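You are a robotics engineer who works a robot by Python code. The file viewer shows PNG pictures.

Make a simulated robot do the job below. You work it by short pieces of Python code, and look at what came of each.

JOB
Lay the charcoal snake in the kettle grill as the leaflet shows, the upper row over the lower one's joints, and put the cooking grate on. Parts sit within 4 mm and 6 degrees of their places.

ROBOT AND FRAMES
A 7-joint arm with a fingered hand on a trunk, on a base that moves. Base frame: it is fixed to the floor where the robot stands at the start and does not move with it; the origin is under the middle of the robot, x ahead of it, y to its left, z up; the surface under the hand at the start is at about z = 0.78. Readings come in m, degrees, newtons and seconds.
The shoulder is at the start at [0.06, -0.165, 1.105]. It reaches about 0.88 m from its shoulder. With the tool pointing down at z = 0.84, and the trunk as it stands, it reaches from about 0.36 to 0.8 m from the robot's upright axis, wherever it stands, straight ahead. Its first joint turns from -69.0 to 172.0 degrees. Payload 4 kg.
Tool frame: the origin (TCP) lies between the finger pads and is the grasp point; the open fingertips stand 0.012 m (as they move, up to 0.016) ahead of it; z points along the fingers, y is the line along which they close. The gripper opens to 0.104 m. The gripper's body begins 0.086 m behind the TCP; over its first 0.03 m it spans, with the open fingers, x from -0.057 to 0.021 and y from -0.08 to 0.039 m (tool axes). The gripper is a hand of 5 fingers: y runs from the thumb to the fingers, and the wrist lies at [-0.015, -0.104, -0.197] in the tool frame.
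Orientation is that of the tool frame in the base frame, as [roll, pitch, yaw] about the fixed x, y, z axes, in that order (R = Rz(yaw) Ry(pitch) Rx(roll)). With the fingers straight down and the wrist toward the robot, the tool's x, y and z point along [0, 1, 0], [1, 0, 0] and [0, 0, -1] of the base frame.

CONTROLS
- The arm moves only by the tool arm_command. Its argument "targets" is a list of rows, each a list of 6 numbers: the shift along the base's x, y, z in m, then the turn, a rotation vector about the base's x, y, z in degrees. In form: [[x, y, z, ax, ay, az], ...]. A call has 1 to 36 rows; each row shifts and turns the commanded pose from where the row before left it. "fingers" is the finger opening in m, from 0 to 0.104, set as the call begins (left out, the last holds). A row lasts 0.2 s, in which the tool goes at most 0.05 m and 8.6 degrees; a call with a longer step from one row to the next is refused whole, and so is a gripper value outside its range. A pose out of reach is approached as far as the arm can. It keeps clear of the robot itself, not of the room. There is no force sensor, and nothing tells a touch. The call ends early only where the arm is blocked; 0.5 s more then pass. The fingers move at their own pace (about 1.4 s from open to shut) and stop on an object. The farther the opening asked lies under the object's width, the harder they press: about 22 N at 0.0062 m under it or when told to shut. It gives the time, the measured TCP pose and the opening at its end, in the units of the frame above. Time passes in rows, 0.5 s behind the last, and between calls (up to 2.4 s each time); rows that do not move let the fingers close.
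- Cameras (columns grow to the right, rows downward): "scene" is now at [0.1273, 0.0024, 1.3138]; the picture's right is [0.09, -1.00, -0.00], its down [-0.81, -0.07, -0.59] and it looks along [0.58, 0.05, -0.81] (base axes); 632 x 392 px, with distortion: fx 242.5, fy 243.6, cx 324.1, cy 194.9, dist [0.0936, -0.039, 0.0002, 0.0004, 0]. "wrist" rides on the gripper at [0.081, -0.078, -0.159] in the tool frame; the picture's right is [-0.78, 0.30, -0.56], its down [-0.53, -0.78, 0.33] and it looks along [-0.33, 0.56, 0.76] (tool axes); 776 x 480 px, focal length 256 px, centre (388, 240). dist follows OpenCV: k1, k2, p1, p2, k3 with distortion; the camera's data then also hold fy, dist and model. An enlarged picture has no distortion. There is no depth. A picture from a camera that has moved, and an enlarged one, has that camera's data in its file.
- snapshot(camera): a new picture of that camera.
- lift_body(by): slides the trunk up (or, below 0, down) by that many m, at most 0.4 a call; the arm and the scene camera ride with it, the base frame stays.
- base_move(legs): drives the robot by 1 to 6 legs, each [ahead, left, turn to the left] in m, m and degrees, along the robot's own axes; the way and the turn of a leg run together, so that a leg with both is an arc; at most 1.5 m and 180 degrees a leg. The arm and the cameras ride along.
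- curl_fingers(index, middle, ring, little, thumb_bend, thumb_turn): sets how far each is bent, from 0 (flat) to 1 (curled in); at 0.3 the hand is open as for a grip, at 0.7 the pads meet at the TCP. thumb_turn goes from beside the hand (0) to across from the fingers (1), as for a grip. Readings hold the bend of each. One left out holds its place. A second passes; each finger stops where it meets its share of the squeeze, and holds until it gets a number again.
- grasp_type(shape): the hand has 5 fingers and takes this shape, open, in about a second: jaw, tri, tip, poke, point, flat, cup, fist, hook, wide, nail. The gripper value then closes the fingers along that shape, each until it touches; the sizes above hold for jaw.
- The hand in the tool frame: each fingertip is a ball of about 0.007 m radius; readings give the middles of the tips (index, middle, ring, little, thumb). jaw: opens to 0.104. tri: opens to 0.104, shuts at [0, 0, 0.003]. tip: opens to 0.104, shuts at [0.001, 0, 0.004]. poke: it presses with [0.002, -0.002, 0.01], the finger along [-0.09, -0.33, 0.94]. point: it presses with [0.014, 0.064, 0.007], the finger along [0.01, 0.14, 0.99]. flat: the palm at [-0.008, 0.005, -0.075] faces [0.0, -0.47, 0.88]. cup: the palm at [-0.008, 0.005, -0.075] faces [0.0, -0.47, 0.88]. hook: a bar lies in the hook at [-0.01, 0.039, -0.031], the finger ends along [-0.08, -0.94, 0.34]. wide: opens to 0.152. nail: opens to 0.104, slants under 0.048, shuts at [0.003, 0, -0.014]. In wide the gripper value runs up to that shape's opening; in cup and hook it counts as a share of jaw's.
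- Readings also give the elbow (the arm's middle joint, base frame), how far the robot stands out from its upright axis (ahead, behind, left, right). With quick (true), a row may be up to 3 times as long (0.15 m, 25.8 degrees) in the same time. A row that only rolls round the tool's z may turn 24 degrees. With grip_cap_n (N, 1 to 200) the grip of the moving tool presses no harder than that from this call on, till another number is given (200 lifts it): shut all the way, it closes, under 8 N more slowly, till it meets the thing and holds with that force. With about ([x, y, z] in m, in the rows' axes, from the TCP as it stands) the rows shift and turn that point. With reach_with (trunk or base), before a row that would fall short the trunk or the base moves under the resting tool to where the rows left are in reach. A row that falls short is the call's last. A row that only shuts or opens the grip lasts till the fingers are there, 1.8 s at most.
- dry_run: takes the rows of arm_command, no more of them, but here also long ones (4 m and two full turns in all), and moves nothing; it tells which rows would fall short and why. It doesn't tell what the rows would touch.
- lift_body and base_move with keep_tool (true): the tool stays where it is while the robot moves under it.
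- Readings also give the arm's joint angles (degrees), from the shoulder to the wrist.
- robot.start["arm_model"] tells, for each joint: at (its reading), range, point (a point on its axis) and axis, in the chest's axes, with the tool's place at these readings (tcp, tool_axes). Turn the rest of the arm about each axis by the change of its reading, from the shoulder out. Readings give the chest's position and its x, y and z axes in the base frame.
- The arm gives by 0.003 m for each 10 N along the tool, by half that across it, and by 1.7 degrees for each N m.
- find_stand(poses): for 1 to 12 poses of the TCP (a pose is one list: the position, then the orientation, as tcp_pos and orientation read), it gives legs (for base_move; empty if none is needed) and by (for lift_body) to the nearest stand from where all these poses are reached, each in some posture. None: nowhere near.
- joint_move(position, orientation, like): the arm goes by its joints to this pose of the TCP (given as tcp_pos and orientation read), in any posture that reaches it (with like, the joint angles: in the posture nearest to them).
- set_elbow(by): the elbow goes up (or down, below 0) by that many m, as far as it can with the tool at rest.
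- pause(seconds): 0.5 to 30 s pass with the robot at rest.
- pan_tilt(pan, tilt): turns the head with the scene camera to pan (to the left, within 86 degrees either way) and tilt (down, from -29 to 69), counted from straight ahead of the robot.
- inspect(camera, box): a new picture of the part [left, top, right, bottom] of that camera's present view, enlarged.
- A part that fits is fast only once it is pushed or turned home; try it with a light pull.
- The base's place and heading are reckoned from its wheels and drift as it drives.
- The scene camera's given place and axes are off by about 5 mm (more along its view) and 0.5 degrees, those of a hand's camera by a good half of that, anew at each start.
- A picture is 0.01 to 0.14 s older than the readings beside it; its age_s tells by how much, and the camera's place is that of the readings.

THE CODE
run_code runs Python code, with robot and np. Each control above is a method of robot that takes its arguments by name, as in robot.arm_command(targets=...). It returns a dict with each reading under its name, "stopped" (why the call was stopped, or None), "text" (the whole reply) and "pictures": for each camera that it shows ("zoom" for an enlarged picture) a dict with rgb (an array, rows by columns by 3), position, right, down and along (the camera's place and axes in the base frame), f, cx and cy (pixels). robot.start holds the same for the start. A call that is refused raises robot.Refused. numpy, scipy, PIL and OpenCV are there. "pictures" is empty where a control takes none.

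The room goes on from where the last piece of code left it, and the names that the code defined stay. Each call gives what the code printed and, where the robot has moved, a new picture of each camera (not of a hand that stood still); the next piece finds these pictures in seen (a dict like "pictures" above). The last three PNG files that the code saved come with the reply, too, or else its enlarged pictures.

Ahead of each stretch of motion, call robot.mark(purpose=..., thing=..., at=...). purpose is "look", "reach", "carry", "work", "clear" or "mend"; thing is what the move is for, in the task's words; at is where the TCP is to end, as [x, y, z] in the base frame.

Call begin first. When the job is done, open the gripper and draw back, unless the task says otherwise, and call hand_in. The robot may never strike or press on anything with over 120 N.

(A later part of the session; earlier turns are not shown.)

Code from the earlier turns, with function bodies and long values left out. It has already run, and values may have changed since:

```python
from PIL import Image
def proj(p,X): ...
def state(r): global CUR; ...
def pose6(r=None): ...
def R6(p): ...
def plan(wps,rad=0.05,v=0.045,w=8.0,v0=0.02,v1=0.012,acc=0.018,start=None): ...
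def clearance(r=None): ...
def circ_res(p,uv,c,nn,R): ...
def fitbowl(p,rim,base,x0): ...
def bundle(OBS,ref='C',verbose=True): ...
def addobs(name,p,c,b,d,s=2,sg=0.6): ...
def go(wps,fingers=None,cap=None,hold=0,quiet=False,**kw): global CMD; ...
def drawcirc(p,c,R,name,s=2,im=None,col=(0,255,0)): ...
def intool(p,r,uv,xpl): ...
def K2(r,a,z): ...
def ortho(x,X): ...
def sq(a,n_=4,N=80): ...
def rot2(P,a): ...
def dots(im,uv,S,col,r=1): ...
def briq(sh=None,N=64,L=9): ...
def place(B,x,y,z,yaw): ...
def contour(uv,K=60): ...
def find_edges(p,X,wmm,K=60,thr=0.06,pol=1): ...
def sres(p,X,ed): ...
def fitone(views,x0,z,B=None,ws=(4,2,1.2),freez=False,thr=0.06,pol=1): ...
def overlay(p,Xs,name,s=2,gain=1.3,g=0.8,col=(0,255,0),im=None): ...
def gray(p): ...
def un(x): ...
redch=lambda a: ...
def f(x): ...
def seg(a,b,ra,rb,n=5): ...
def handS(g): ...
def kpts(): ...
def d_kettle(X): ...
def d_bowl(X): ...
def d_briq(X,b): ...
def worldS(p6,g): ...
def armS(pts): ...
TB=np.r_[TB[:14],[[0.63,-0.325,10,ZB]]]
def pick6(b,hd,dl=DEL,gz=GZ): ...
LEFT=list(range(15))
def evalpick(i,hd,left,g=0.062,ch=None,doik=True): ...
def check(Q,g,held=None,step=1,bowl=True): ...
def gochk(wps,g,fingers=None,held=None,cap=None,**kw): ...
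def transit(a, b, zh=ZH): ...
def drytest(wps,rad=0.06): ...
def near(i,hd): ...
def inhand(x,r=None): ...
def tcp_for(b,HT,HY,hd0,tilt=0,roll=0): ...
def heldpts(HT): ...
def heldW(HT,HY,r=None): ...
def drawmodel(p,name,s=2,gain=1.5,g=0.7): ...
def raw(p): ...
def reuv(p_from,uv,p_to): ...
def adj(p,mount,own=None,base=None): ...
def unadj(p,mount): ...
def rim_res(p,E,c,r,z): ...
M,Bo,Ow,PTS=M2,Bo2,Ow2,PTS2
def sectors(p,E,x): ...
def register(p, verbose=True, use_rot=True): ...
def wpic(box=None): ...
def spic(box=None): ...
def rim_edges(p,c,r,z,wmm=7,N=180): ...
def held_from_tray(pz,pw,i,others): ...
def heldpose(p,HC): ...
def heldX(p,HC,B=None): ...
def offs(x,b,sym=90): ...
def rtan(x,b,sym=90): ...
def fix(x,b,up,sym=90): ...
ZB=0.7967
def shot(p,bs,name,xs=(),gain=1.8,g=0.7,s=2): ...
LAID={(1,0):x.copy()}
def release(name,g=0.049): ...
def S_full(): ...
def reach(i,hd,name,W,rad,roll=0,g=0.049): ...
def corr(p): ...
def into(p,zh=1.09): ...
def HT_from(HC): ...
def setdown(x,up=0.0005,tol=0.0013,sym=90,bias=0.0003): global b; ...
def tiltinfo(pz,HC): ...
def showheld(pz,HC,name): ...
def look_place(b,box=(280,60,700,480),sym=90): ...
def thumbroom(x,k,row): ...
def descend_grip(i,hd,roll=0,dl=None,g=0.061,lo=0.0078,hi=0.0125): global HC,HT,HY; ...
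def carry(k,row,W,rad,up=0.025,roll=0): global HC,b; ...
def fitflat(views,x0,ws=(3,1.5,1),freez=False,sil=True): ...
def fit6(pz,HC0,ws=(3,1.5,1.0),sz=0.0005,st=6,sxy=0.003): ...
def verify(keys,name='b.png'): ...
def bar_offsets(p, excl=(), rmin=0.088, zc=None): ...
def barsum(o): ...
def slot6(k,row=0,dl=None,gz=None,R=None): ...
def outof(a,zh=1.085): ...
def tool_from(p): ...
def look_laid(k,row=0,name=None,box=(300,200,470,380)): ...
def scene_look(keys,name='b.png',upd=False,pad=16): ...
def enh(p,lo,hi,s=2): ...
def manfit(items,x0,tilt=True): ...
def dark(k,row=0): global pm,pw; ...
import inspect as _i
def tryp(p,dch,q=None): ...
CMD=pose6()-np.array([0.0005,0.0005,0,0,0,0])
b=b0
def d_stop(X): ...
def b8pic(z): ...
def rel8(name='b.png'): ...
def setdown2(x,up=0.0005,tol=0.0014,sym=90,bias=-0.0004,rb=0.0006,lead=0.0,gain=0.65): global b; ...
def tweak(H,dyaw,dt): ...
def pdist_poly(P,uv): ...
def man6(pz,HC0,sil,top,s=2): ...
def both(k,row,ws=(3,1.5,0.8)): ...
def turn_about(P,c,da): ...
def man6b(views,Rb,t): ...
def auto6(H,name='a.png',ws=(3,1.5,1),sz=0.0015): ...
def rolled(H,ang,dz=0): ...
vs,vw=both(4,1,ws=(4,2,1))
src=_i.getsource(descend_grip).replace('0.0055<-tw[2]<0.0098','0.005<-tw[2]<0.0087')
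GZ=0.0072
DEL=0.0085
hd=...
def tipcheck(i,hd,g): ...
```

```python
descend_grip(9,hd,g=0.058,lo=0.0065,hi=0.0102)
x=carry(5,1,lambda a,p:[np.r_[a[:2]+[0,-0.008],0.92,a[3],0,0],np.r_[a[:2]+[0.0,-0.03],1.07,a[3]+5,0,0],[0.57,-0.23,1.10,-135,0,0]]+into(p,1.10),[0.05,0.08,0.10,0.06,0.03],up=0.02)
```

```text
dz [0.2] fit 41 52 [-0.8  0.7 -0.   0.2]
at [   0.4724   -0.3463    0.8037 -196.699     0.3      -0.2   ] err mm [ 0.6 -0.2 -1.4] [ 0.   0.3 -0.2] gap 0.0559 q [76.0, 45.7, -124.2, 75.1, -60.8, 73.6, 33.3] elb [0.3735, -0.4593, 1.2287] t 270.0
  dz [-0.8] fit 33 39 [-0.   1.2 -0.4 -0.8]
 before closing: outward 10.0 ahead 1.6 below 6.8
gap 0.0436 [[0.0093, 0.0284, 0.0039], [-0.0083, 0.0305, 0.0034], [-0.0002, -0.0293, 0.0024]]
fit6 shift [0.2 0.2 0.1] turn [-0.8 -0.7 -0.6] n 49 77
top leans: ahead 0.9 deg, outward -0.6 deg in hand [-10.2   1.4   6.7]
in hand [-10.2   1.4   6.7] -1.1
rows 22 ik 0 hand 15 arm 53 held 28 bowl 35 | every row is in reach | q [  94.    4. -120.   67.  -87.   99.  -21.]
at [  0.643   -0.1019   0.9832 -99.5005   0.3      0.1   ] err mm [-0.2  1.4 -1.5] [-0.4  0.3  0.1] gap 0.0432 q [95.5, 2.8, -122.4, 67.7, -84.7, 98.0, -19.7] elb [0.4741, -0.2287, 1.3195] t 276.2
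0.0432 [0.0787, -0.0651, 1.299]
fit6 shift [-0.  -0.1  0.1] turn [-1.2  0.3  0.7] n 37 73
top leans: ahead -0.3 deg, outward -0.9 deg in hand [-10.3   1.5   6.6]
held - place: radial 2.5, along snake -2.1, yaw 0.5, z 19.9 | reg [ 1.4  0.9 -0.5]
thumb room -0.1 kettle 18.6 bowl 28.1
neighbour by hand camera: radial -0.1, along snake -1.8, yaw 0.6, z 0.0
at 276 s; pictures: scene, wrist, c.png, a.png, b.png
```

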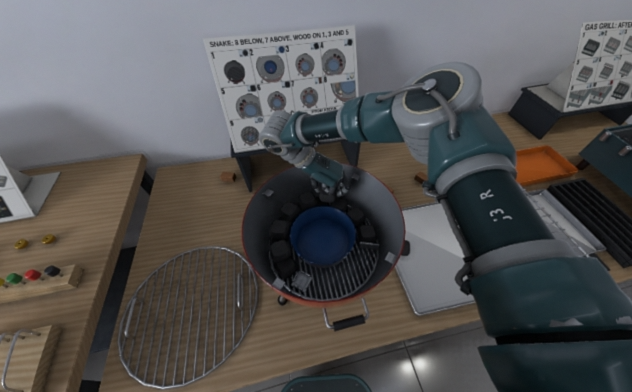

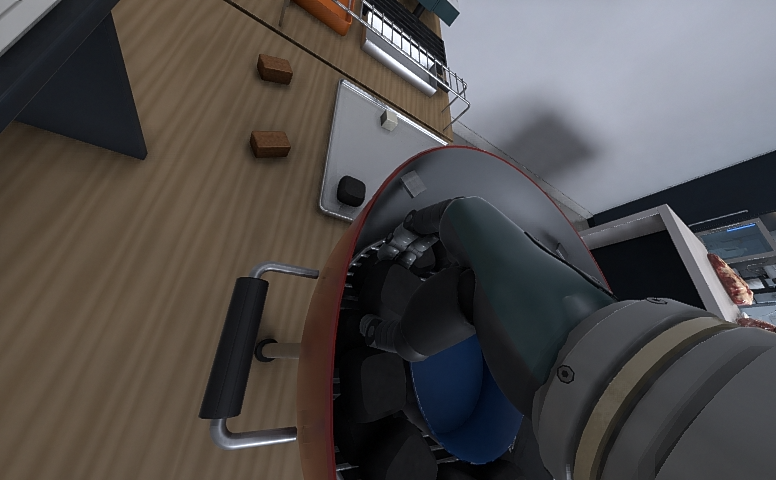

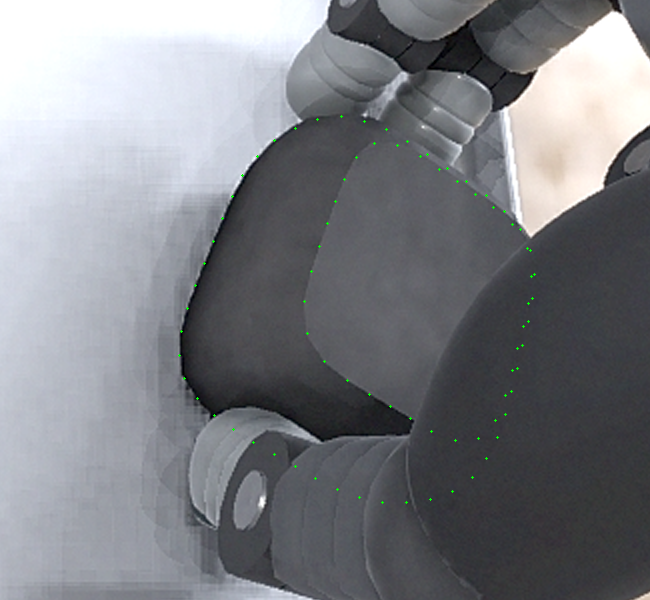

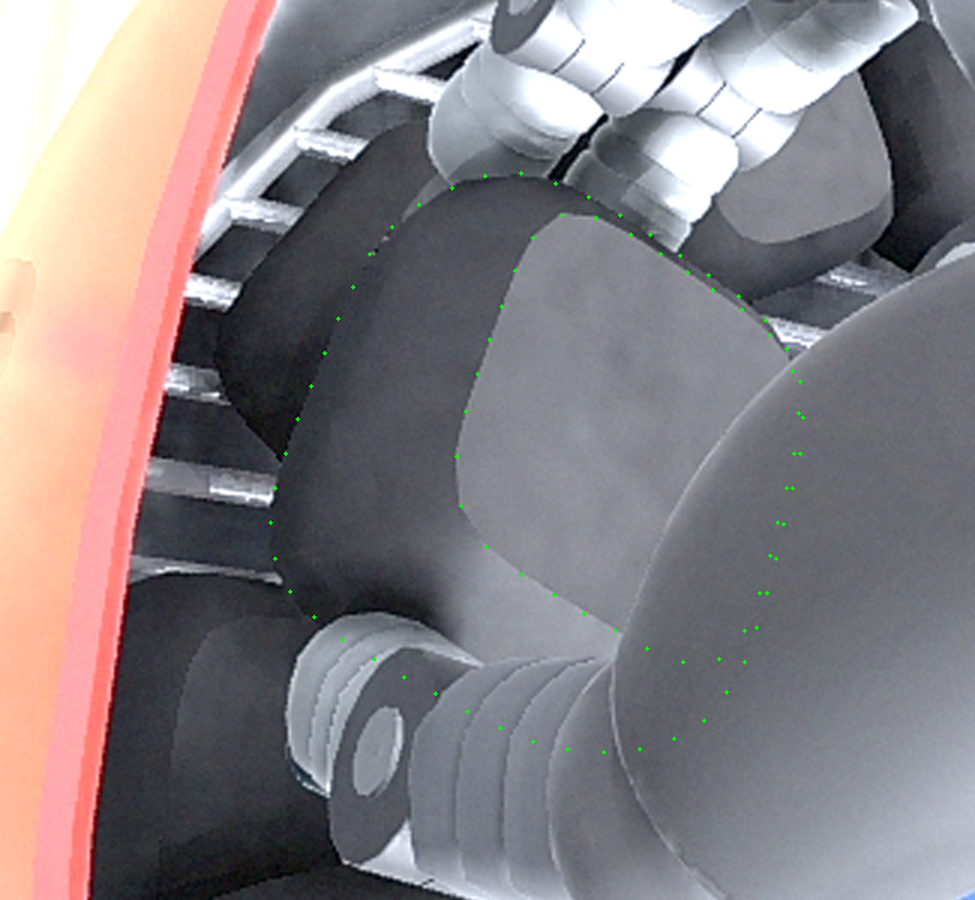

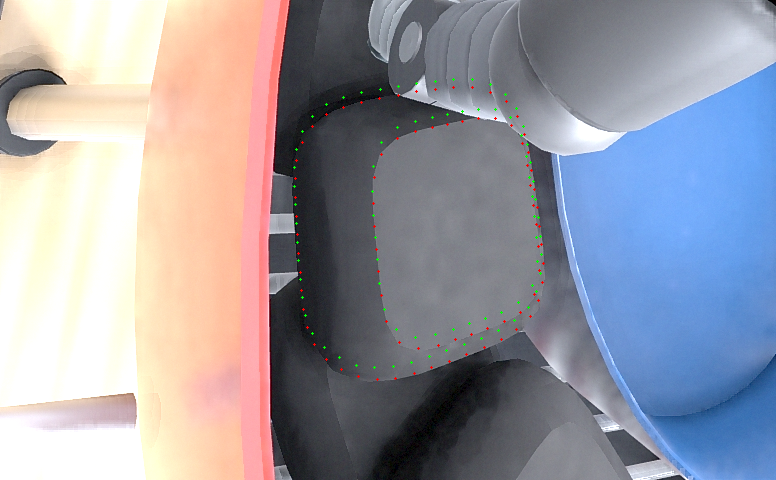

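```python
q_,own_u5=register(wpic((280,60,700,480)),verbose=False); Wu5_wood=adj(wpic((220,40,320,170)),M['w'],own_u5); Wu5_all=adj(wpic(),M['w'],own_u5)
x=setdown2(x,up=-0.0005,bias=-0.0009,rb=0.0005)
LAID[5,1]=b.copy(); vs,vw=both(5,1,ws=(4,2,1))
```

```text
at [  0.6415  -0.1033   0.9632 -99.9003   0.2      0.1   ] err mm [-0.2  0.5 -1.1] [-0.2  0.2  0.1] gap 0.0432 q [93.4, 2.4, -123.0, 66.5, -85.4, 96.8, -19.2] elb [0.4745, -0.2286, 1.3088] t 277.0
held - place: radial 0.8, along snake -0.2, yaw -0.1, z -0.1 | reg [ 0.3 -0.3  0.7]
head  radial -0.4, along snake -0.0, yaw -4.2, z 0.0
wrist radial 0.4, along snake -0.0, yaw -0.8, z 0.0 | in tool [-10.5   1.8   6.8]
at 277 s; pictures: scene, wrist, a.png, b.png
```

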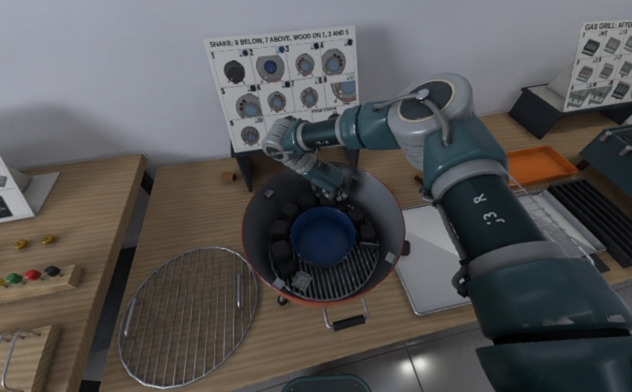

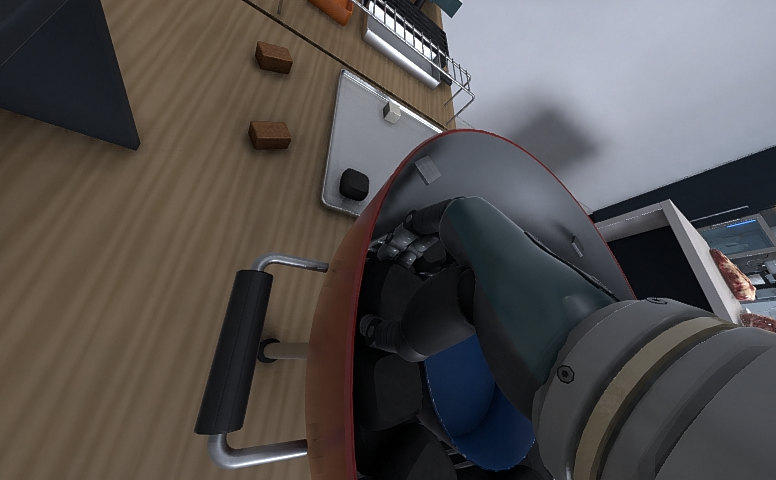

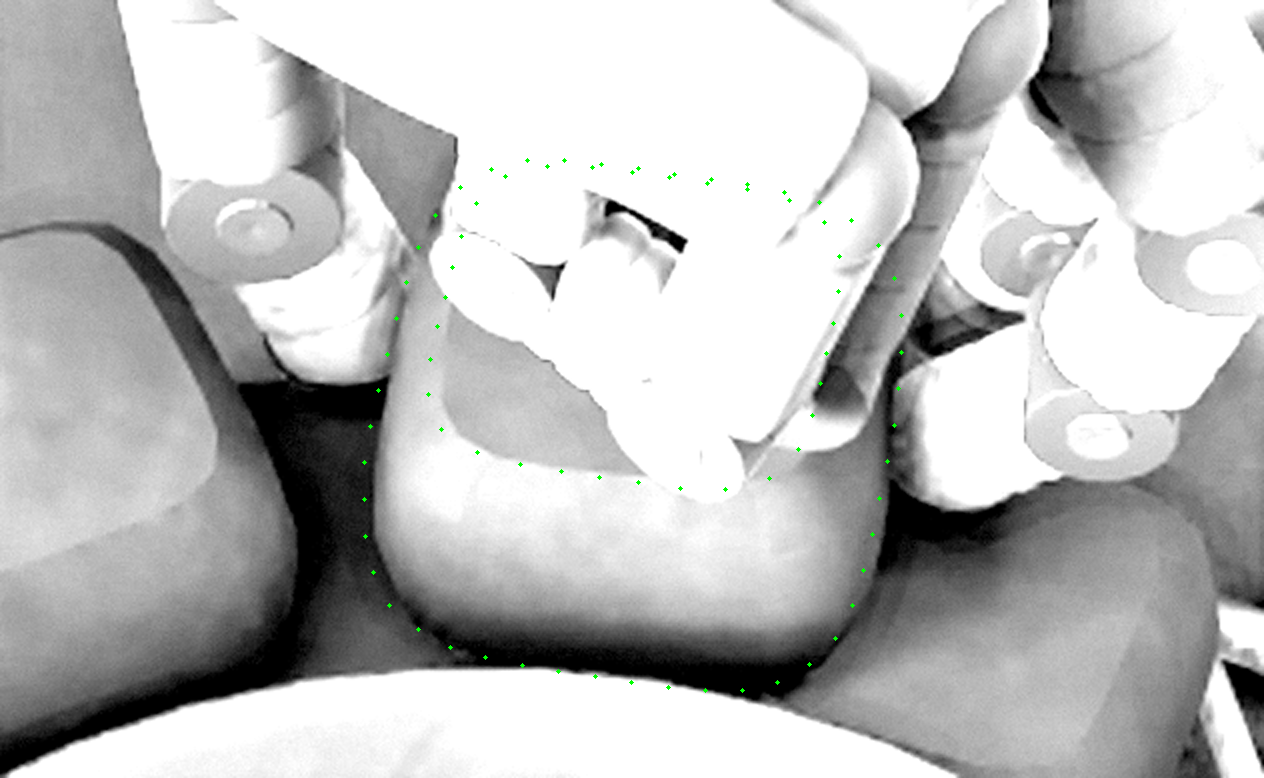

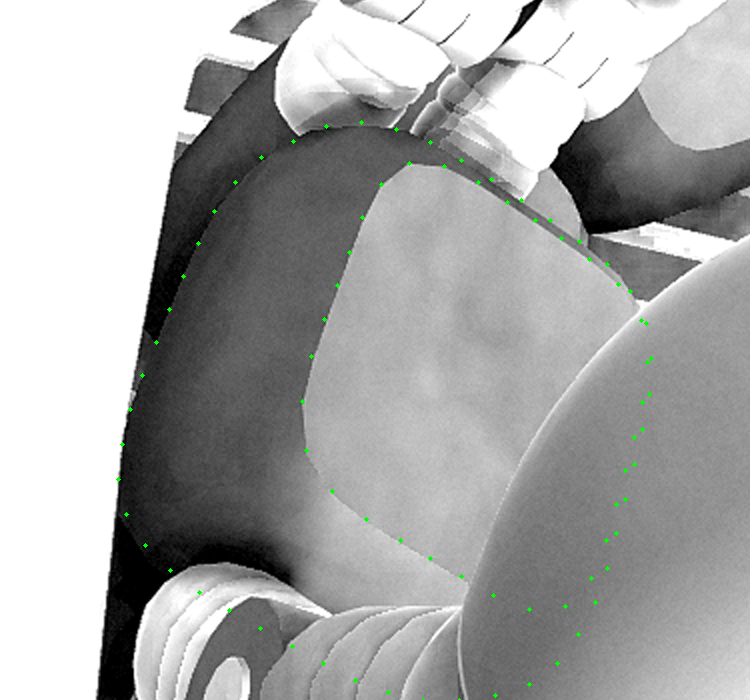

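```python
release('briquette 5 of the upper row',0.0485)
v,t,pz=look_laid(5,1,'a.png'); LAID[5,1]=v
d=offs(v,b)
if abs(d[2])<3.5 and np.hypot(*d[:2])<0.0025:
    print(np.round(np.array(evalpick(7,near(7,-196),LEFT))*1e3))
    hd=reach(7,-196,'briquette 6 of the upper row',lambda a,p:outof(a,1.10)+[[0.58,-0.27,1.10,-155,0,0],np.r_[p[:2]+[0.0,-0.04],1.04,p[3]+3,0,0],np.r_[p[:2]+[0,-0.012],0.91,p[3],0,0]],[0.006,0.03,0.05,0.08,0.06,0.04])
    verify([(4,1),(5,1)]); tipcheck(7,hd,0.058)
    print(check(plan([pick6(TB[7],hd,DEL,GZ)],start=CMD),0.058))
```

```text
released 0.047 [[0.0091, 0.0315, 0.0044], [-0.0091, 0.0319, 0.0044], [0.0003, -0.0311, 0.0021]]
(5, 1) radial 0.3, along snake -0.4, yaw -0.6, z 0.0 | in tool [-10.1   1.8   7.1]
[26.  7.]
rows 21 ik 0 hand 14 arm 67 held 1000 bowl 30 | every row is in reach | q [  76.   39. -115.   61.  -61.   86.   30.]
at [   0.5436   -0.3402    0.842  -196.5       0.5       0.    ] err mm [-1.1 -0.3 -2.7] [-0.1  0.5  0. ] gap 0.0479 q [81.2, 38.7, -123.9, 63.5, -54.9, 83.1, 29.8] elb [0.4049, -0.4296, 1.2375] t 282.8
(4, 1) radial -0.7, along snake 0.0, yaw 0.9, z 0.0
(5, 1) radial 0.3, along snake 0.0, yaw -0.7, z 0.0
[ 0.5471 -0.331  73.3083  0.7967] [ 0.5481 -0.3311 73.5926  0.7967]
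rows 3 ik 0 hand 36 arm 60 held 1000 bowl 119 | every row is in reach | q [  72.   36. -117.   55.  -59.   84.   27.]
True
at 283 s; pictures: scene, wrist, b.png, a.png
```

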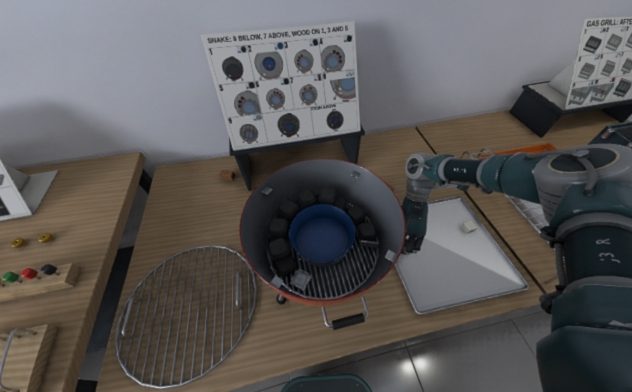

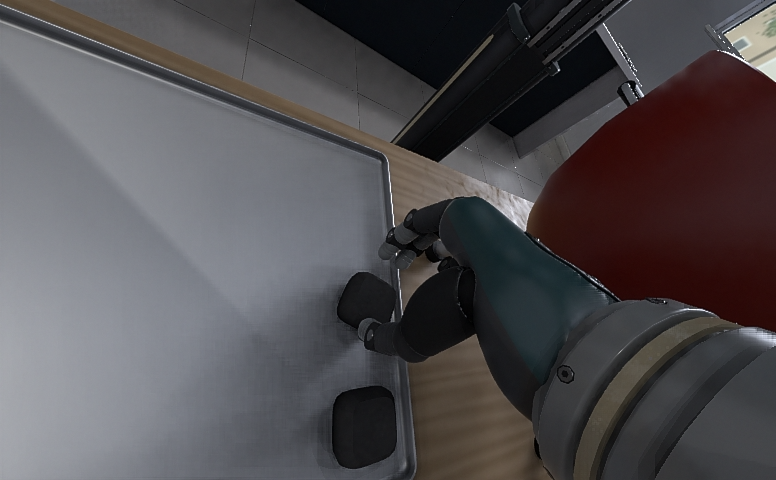

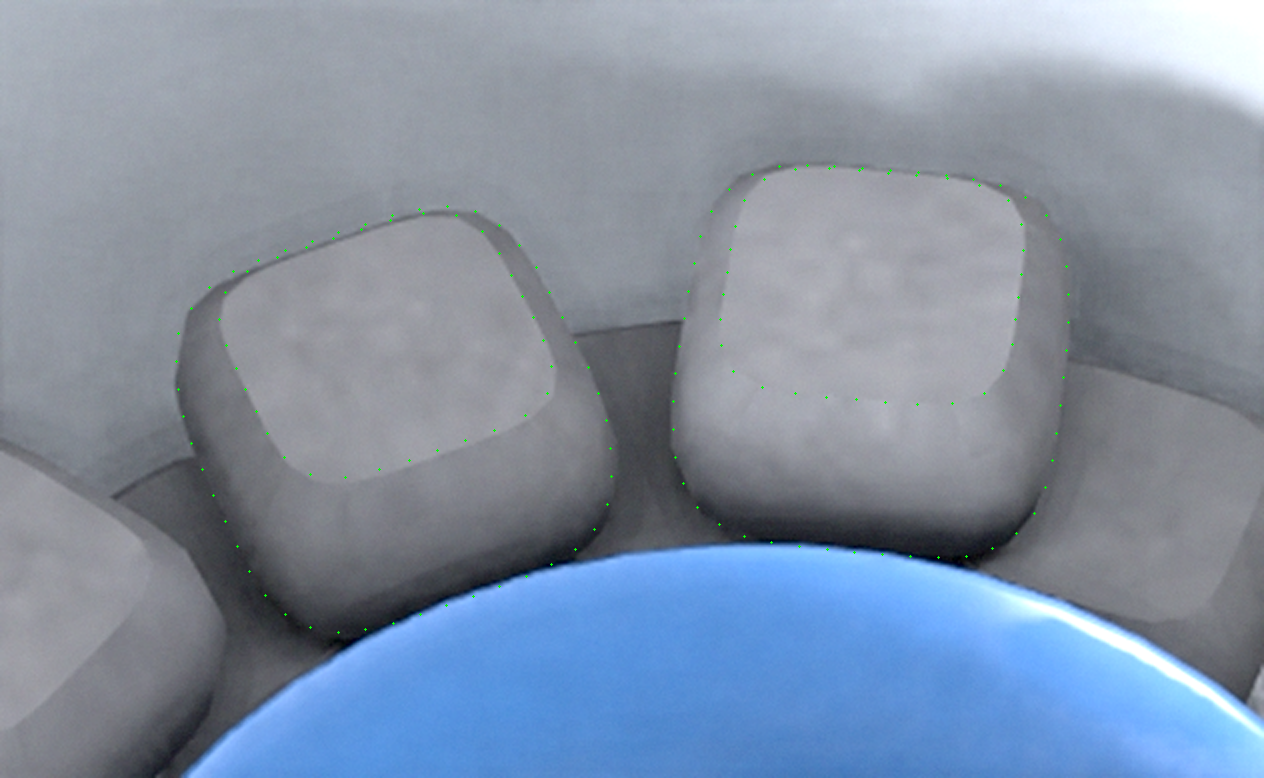

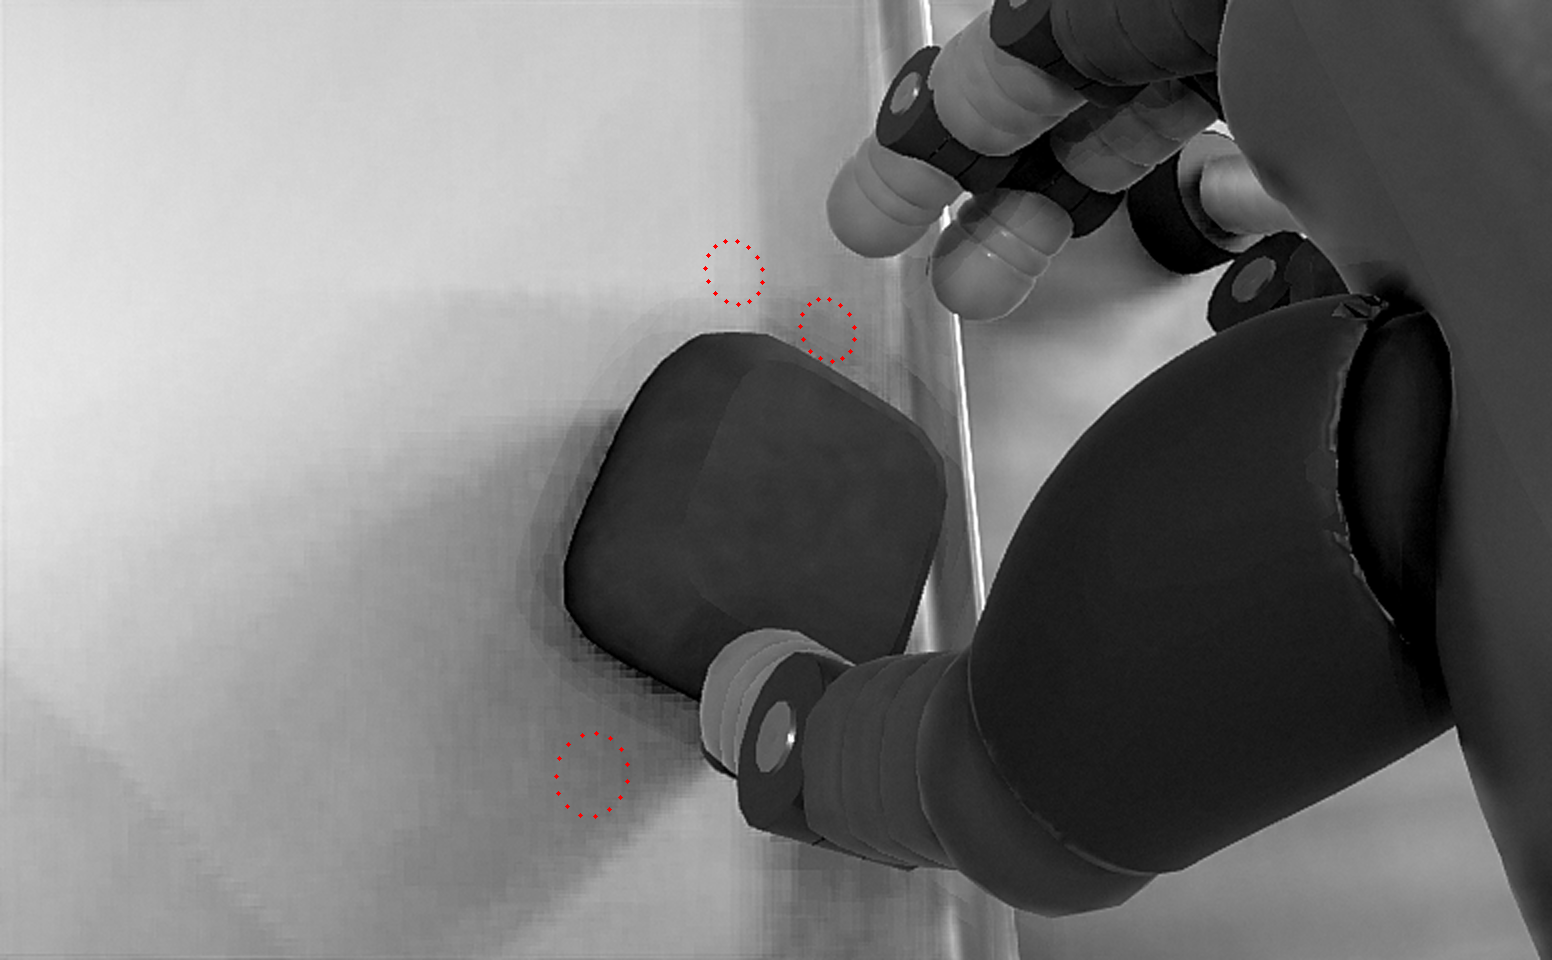

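```python
descend_grip(7,hd,g=0.059,lo=0.0065,hi=0.0105)
x=carry(6,1,lambda a,p:[np.r_[a[:2]+[0,-0.012],0.91,a[3],0,0],np.r_[a[:2]+[0.0,-0.035],1.06,a[3]+5,0,0],[0.575,-0.25,1.10,-155,0,0]]+into(p,1.10),[0.04,0.06,0.06,0.05,0.03],up=0.02)
```

```text
dz [-0.9] fit 50 51 [-1.2  0.5 -0.  -0.9]
at [   0.5431   -0.3388    0.8027 -196.5       0.6       0.    ] err mm [-1.1  0.2 -2. ] [-0.1  0.6  0. ] gap 0.0569 q [75.1, 34.7, -123.6, 55.5, -54.2, 81.1, 25.9] elb [0.408, -0.4104, 1.2108] t 283.9
  dz [] fit 34 41 [-1.6  1.5  0.4 -0.8]
 before closing: outward 10.6 ahead 1.0 below 8.2
at [   0.5461   -0.3375    0.8028 -196.5       0.5       0.    ] err mm [ 1.7 -0.7 -1. ] [-0.1  0.5  0. ] gap 0.0569 q [74.9, 34.4, -123.5, 55.1, -54.2, 81.2, 25.9] elb [0.4091, -0.4064, 1.2075] t 284.3
  dz [] fit 35 41 [-0.8  2.1 -0.8 -0.8]
gap 0.044 [[0.0074, 0.0293, 0.0042], [-0.0086, 0.0304, 0.002], [0.0002, -0.0292, 0.0025]]
fit6 shift [-0.5  0.3 -0.1] turn [-0.2  1.  -0.2] n 54 69
top leans: ahead -0.8 deg, outward -0.4 deg in hand [-8.1  2.   6.8]
in hand [-8.1  2.   6.8] -0.9
rows 18 ik 0 hand 26 arm 57 held 21 bowl 32 | every row is in reach | q [  94.   13. -119.   69.  -74.  102.    1.]
at [   0.6149   -0.1611    0.9833 -129.5       0.3       0.    ] err mm [ 0.2 -0.2 -1.5] [-0.1  0.3  0. ] gap 0.0439 q [95.2, 11.4, -122.0, 68.4, -72.2, 100.9, 0.6] elb [0.471, -0.282, 1.3171] t 289.5
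0.0439 [0.0799, -0.0641, 1.2979]
fit6 shift [-0.1  0.1 -0.1] turn [-1.4 -1.3  1. ] n 35 81
top leans: ahead -1.0 deg, outward -2.3 deg in hand [-8.2  2.   7. ]
held - place: radial 3.1, along snake -2.0, yaw 1.0, z 17.4 | reg [ 2. -1.  1.]
thumb room 0.4 kettle 23.4 bowl 25.4
neighbour by hand camera: radial 0.9, along snake -1.2, yaw -3.3, z 0.0
at 289 s; pictures: scene, wrist, c.png, a.png, b.png
```

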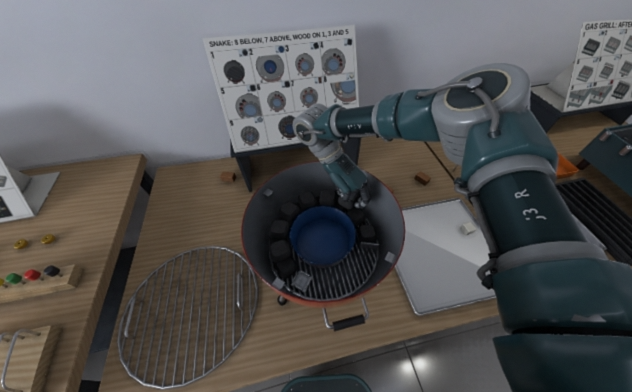

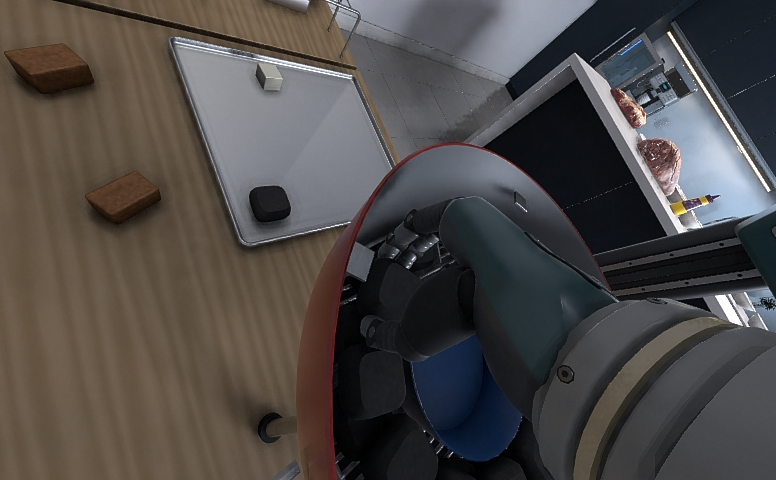

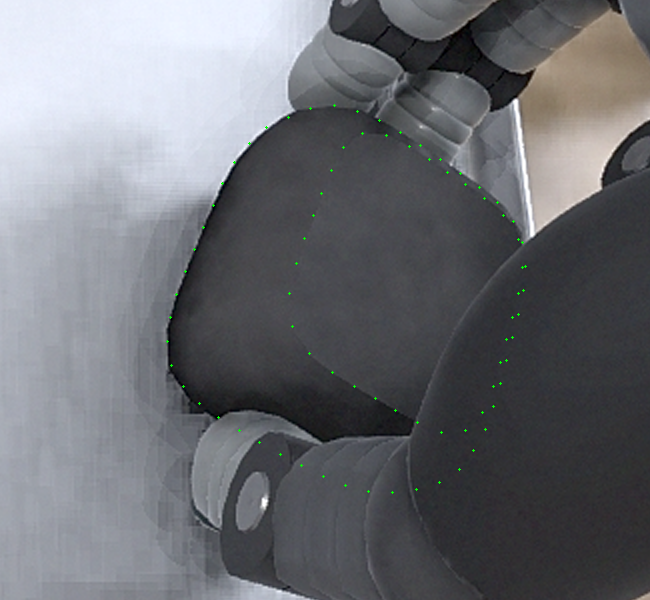

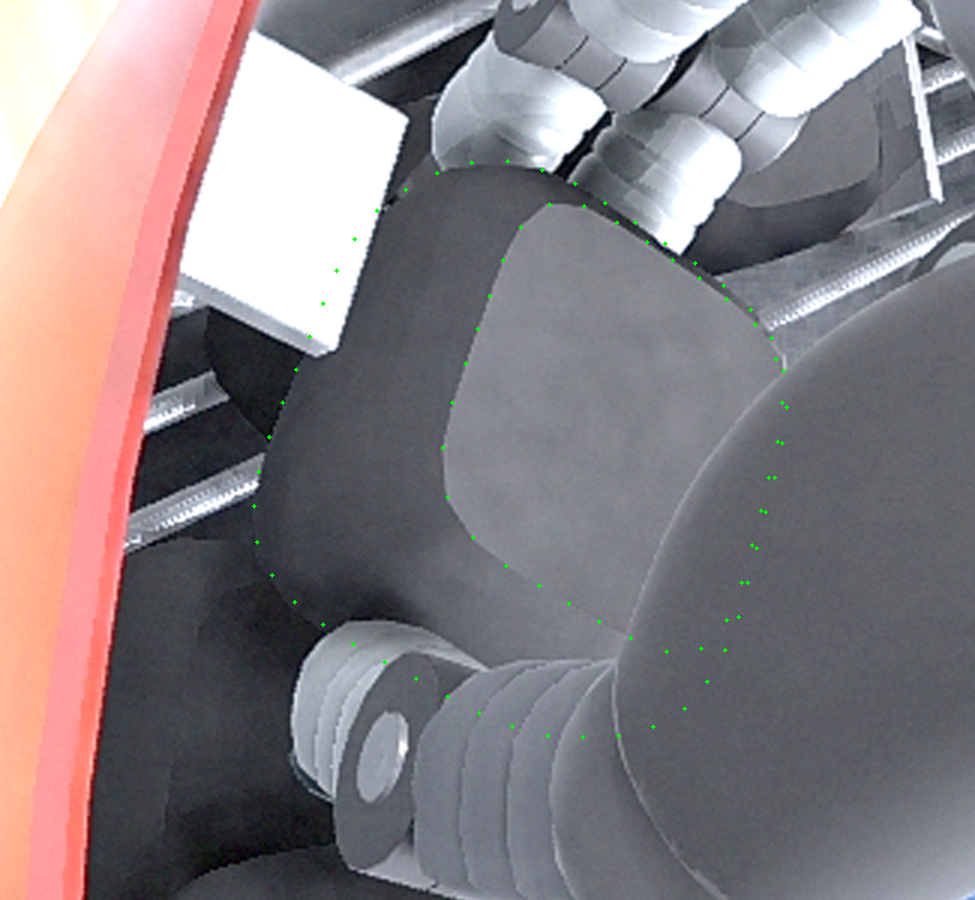

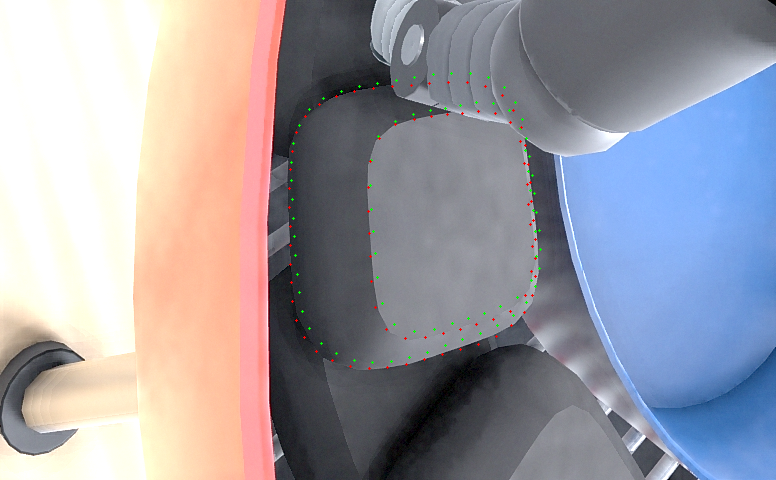

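```python
q_,own_u6=register(wpic((280,60,700,480)),verbose=False); Wu6_w1=adj(wpic((65,155,185,240)),M['w'],own_u6); Wu6_w2=adj(wpic((0,25,115,110)),M['w'],own_u6); Wu6_all=adj(wpic(),M['w'],own_u6)
x=setdown2(x,up=-0.0003,bias=-0.0005,rb=0.0008)
LAID[6,1]=b.copy(); vs,vw=both(6,1,ws=(4,2,1))
```

```text
at [   0.6121   -0.1597    0.9641 -130.499     0.3      -0.2   ] err mm [-0.8  1.  -3. ] [-0.1  0.3 -0.2] gap 0.0439 q [93.4, 11.1, -122.3, 67.5, -72.5, 99.7, 1.4] elb [0.4729, -0.2786, 1.3077] t 290.4
held - place: radial 0.2, along snake -0.3, yaw -0.0, z 0.4 | reg [1.2 0.  0.5]
head  radial -0.4, along snake -1.0, yaw -1.1, z 0.0
wrist radial -1.7, along snake 0.2, yaw -1.0, z 0.0 | in tool [-9.6  2.8  8.3]
at 290 s; pictures: scene, wrist, a.png, b.png
```

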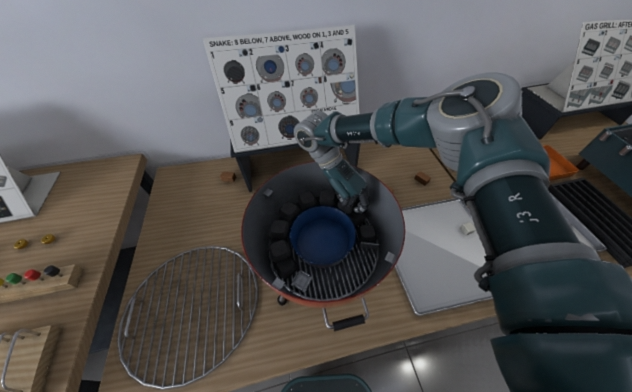

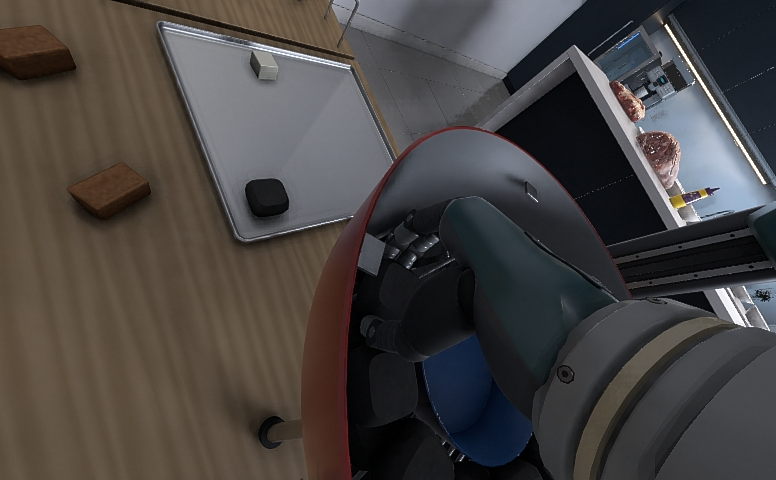

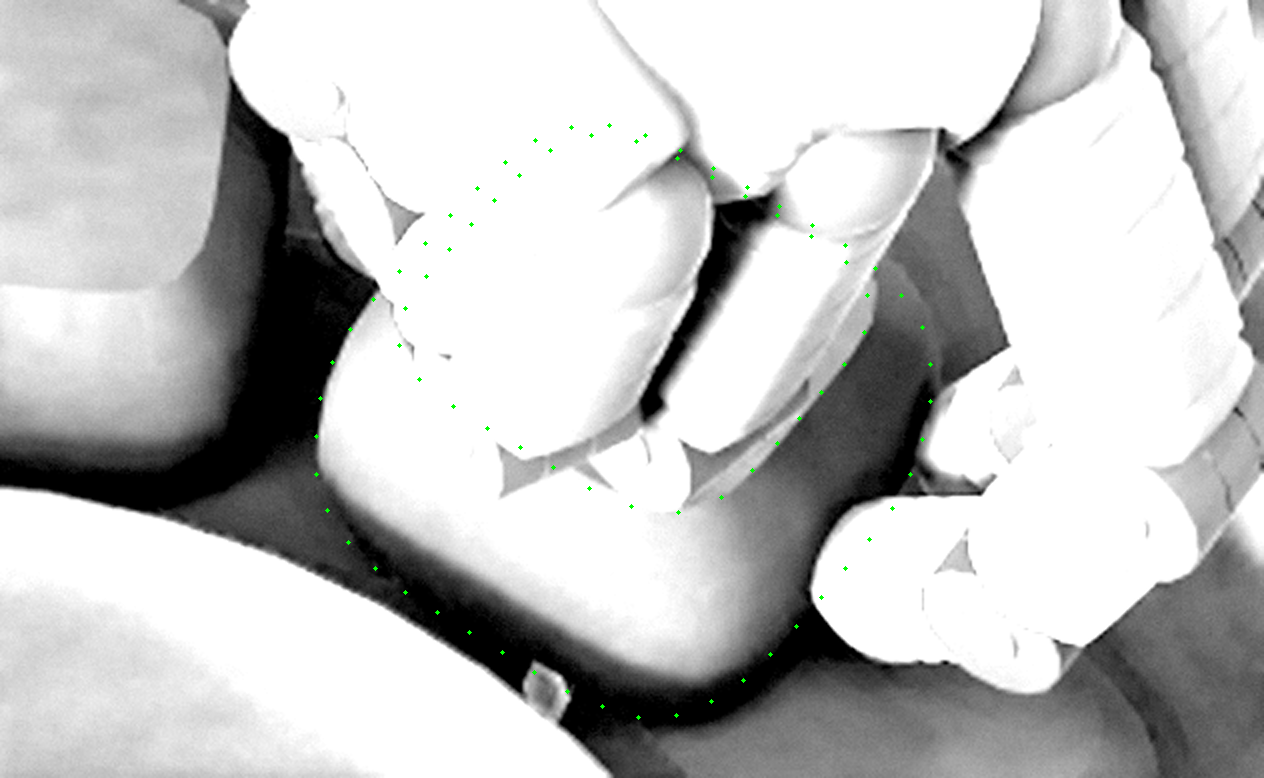

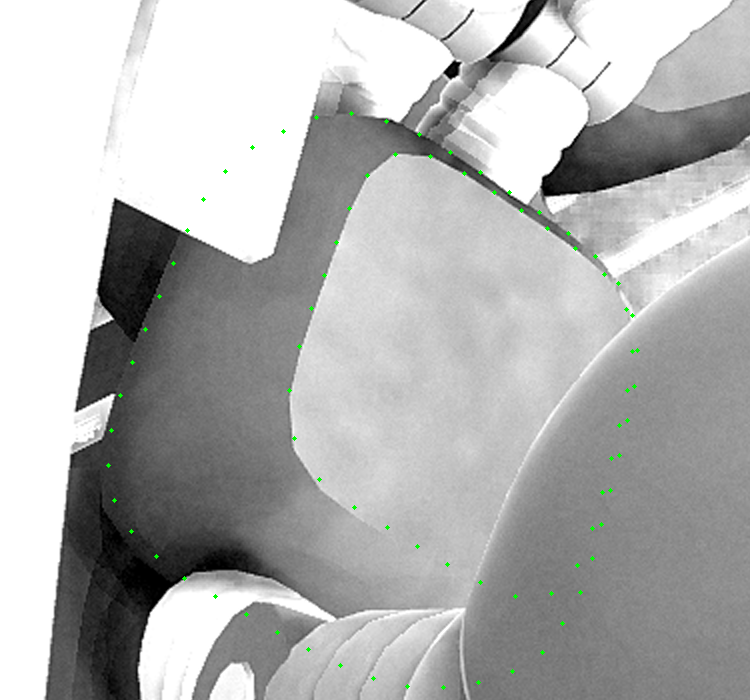

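```python
release('briquette 6 of the upper row',0.0485)
v,t,pz=look_laid(6,1,'a.png'); LAID[6,1]=v
xs=scene_look([(5,1),(6,1)])
ch0=np.array(CUR['chest position']); qb=np.array([75,20,-122,35,-65,95,0.])
pp=pick6(TB[14],near(14,-171),DEL,GZ)
for dz in (-0.06,-0.09,-0.12):
    for h in (0,0.04,0.1,0.2,0.3): print(dz,h,*tryp(pp+[0,0,h,0,0,0],np.array([0,0,dz]),qb))
for h in (0.1,0.15,0.2,0.3): print(0,h,*tryp(pp+[0,-0.02,h,0,0,0],np.zeros(3),qb))
```

```text
released 0.0474 [[0.0081, 0.0306, 0.0041], [-0.0086, 0.0313, 0.0039], [-0.0017, -0.0319, 0.0026]]
(6, 1) radial 0.1, along snake -1.5, yaw -0.7, z 0.0 | in tool [-7.8  1.2  8.8]
(5, 1) radial 0.2, along snake -0.1, yaw 0.7, z 0.0
(6, 1) radial -0.3, along snake -0.4, yaw -0.8, z 0.0
-0.06 0 ik 0 arm 7 hand 66 [  72.   17. -106.   24.  -78.  102.   -3.] [ 0.448 -0.311  1.13 ]
-0.06 0.04 ik 0 arm 39 hand 53 [  78.   23. -109.   36.  -75.  104.    3.] [ 0.448 -0.342  1.163]
-0.06 0.1 ik 0 arm 80 hand 36 [  85.   27. -113.   45.  -70.  106.    7.] [ 0.445 -0.366  1.207]
-0.06 0.2 ik 0 arm 156 hand 40 [  98.   29. -118.   52.  -63.  112.   10.] [ 0.438 -0.38   1.272]
-0.06 0.3 ik 11 arm 224 hand 89 [ 113.   25. -134.   51.  -49.  115.    5.] [ 0.429 -0.36   1.348]
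-0.09 0 ik 0 arm 16 hand 66 [  76.   22. -109.   33.  -75.  103.    2.] [ 0.448 -0.336  1.126]
-0.09 0.04 ik 0 arm 41 hand 53 [  82.   25. -111.   41.  -72.  105.    5.] [ 0.447 -0.356  1.156]
-0.09 0.1 ik 0 arm 79 hand 36 [  89.   28. -114.   48.  -68.  108.    8.] [ 0.444 -0.372  1.197]
-0.09 0.2 ik 0 arm 153 hand 40 [ 101.   29. -119.   53.  -61.  115.   10.] [ 0.436 -0.38   1.26 ]
-0.09 0.3 ik 22 arm 204 hand 89 [ 117.   22. -141.   49.  -43.  115.    2.] [ 0.426 -0.346  1.341]
-0.12 0 ik 0 arm 22 hand 66 [  80.   24. -111.   39.  -73.  105.    5.] [ 0.447 -0.352  1.118]
-0.12 0.04 ik 0 arm 42 hand 53 [  85.   27. -113.   45.  -70.  106.    7.] [ 0.445 -0.366  1.147]
-0.12 0.1 ik 0 arm 78 hand 36 [  93.   29. -116.   50.  -66.  110.    9.] [ 0.441 -0.377  1.187]
-0.12 0.2 ik 3 arm 151 hand 40 [ 106.   28. -125.   52.  -56.  115.    9.] [ 0.433 -0.374  1.255]
-0.12 0.3 ik 43 arm 184 hand 89 [ 120.   19. -147.   47.  -38.  115.   -1.] [ 0.423 -0.33   1.329]
0 0.1 ik 0 arm 89 hand 53 [  77.   23. -109.   34.  -76.  104.    0.] [ 0.445 -0.347  1.222]
0 0.15 ik 0 arm 127 hand 48 [  84.   27. -112.   42.  -72.  106.    4.] [ 0.443 -0.369  1.259]
0 0.2 ik 0 arm 165 hand 57 [  90.   30. -115.   48.  -69.  109.    6.] [ 0.44  -0.381  1.293]
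0 0.3 ik 1 arm 249 hand 104 [ 103.   30. -122.   51.  -61.  115.    7.] [ 0.432 -0.385  1.357]
at 292 s; pictures: scene, wrist, a.png, b.png
```

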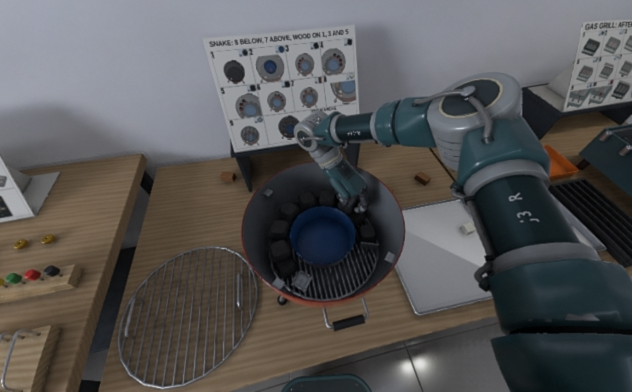

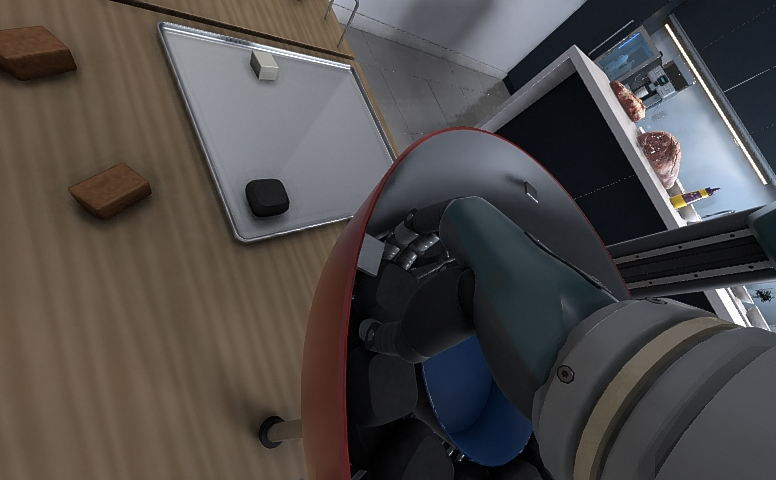

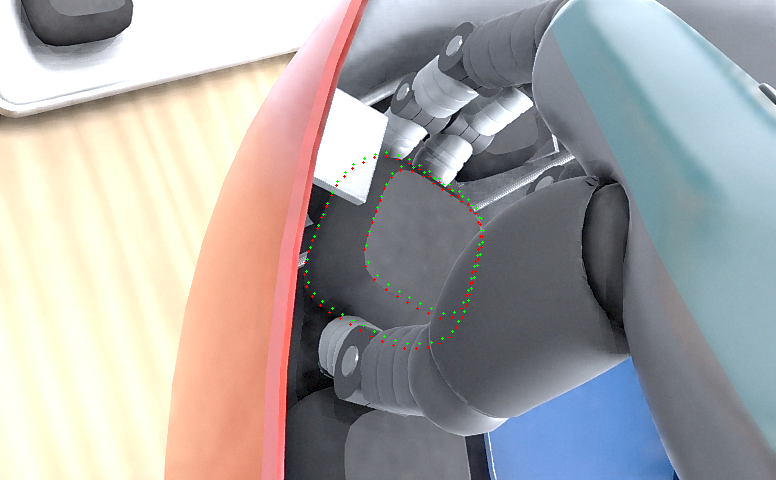

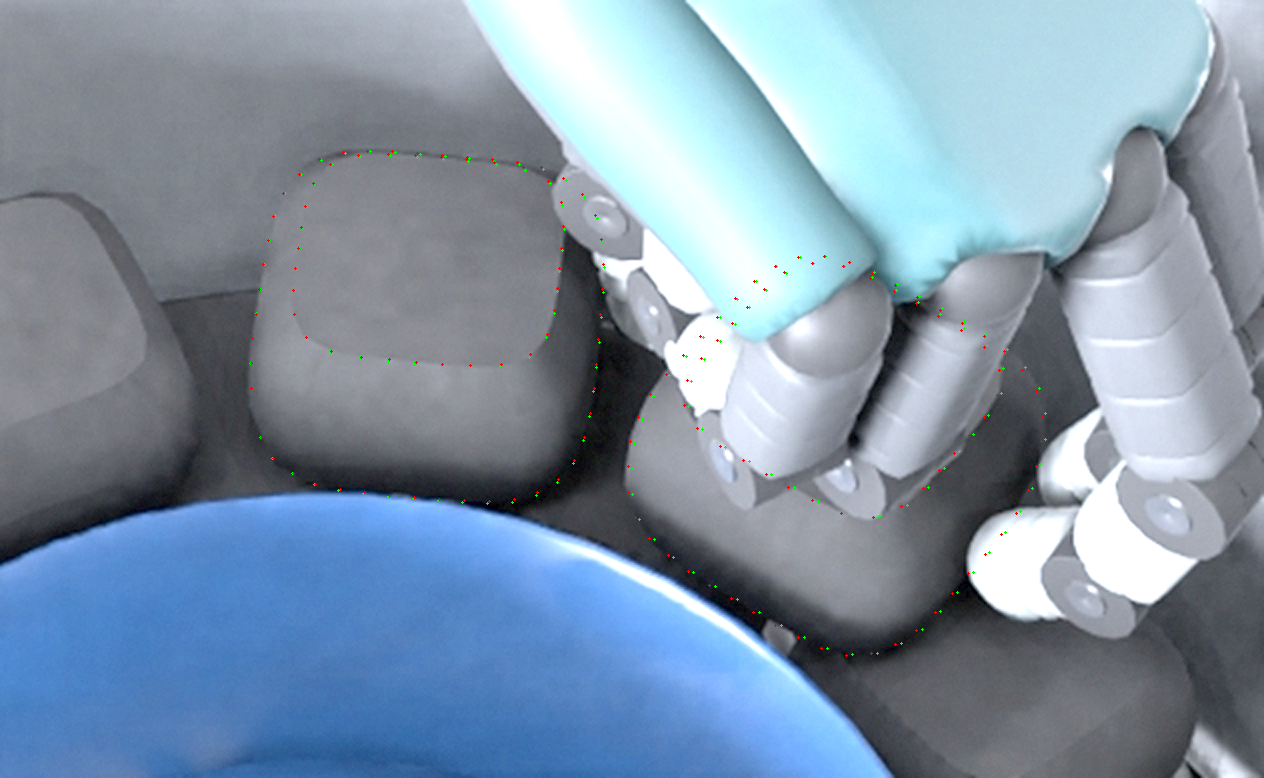

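```python
LAID[6,1]=xs[1].copy()
hd=near(14,-171); p=pick6(TB[14],hd,DEL,GZ); p[:3]-=[0.001,0.0007,-0.0008]
robot.mark(purpose='reach',thing='briquette 7 of the upper row',at=list(map(float,p[:3])))
a=CMD.copy()
gochk(outof(a,1.09)+[np.r_[p[:2]+[-0.01,-0.005],1.09,p[3]+8,0,0],p+[0,0,0.175,0,0,0]],0.049,rad=[0.006,0.03,0.05,0.06],v0=0.01,v1=0.02)
e0=pose6()-CMD
r=state(robot.lift_body(by=-0.13)); print(r['stopped'],pose6(),r['joint angles'],r['elbow'],r['chest position'])
CMD=CMD+[0,0,-0.13,0,0,0]; print('err',np.round((pose6()-CMD)*1e3,1))
print(check(plan([pp],start=CMD),0.059),clearance()); tipcheck(14,hd,0.058)
```

```text
rows 11 ik 0 hand 23 arm 85 held 1000 bowl 26 | every row is in reach | q [  90.   27. -120.   47.  -64.  105.    7.]
at [   0.6378   -0.3336    0.9781 -171.5969    0.6      -0.3   ] err mm [-1.2 -0.9 -1.6] [-0.2  0.6 -0.3] gap 0.0483 q [92.2, 26.5, -123.2, 48.5, -60.9, 104.9, 7.5] elb [0.4432, -0.3682, 1.2914] t 294.4
None [   0.6379   -0.3323    0.8491 -171.4969    0.6      -0.3   ] [92.3, 26.2, -123.8, 48.1, -60.4, 104.9, 7.2] [0.4461, -0.3643, 1.1641] [0.079, -0.0654, 1.1608]
err [  -1.1    0.4   -0.6  -65.2  600.  -300. ]
rows 3 ik 0 hand 52 arm 24 held 1000 bowl 136 | every row is in reach | q [  85.   24. -120.   42.  -65.  103.    5.]
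True 0.0973865206138904
[ 0.6368 -0.3208 98.3317  0.7967] [ 0.6388 -0.3236 98.5684  0.7967]
at 296 s; pictures: scene, wrist, a.png
```

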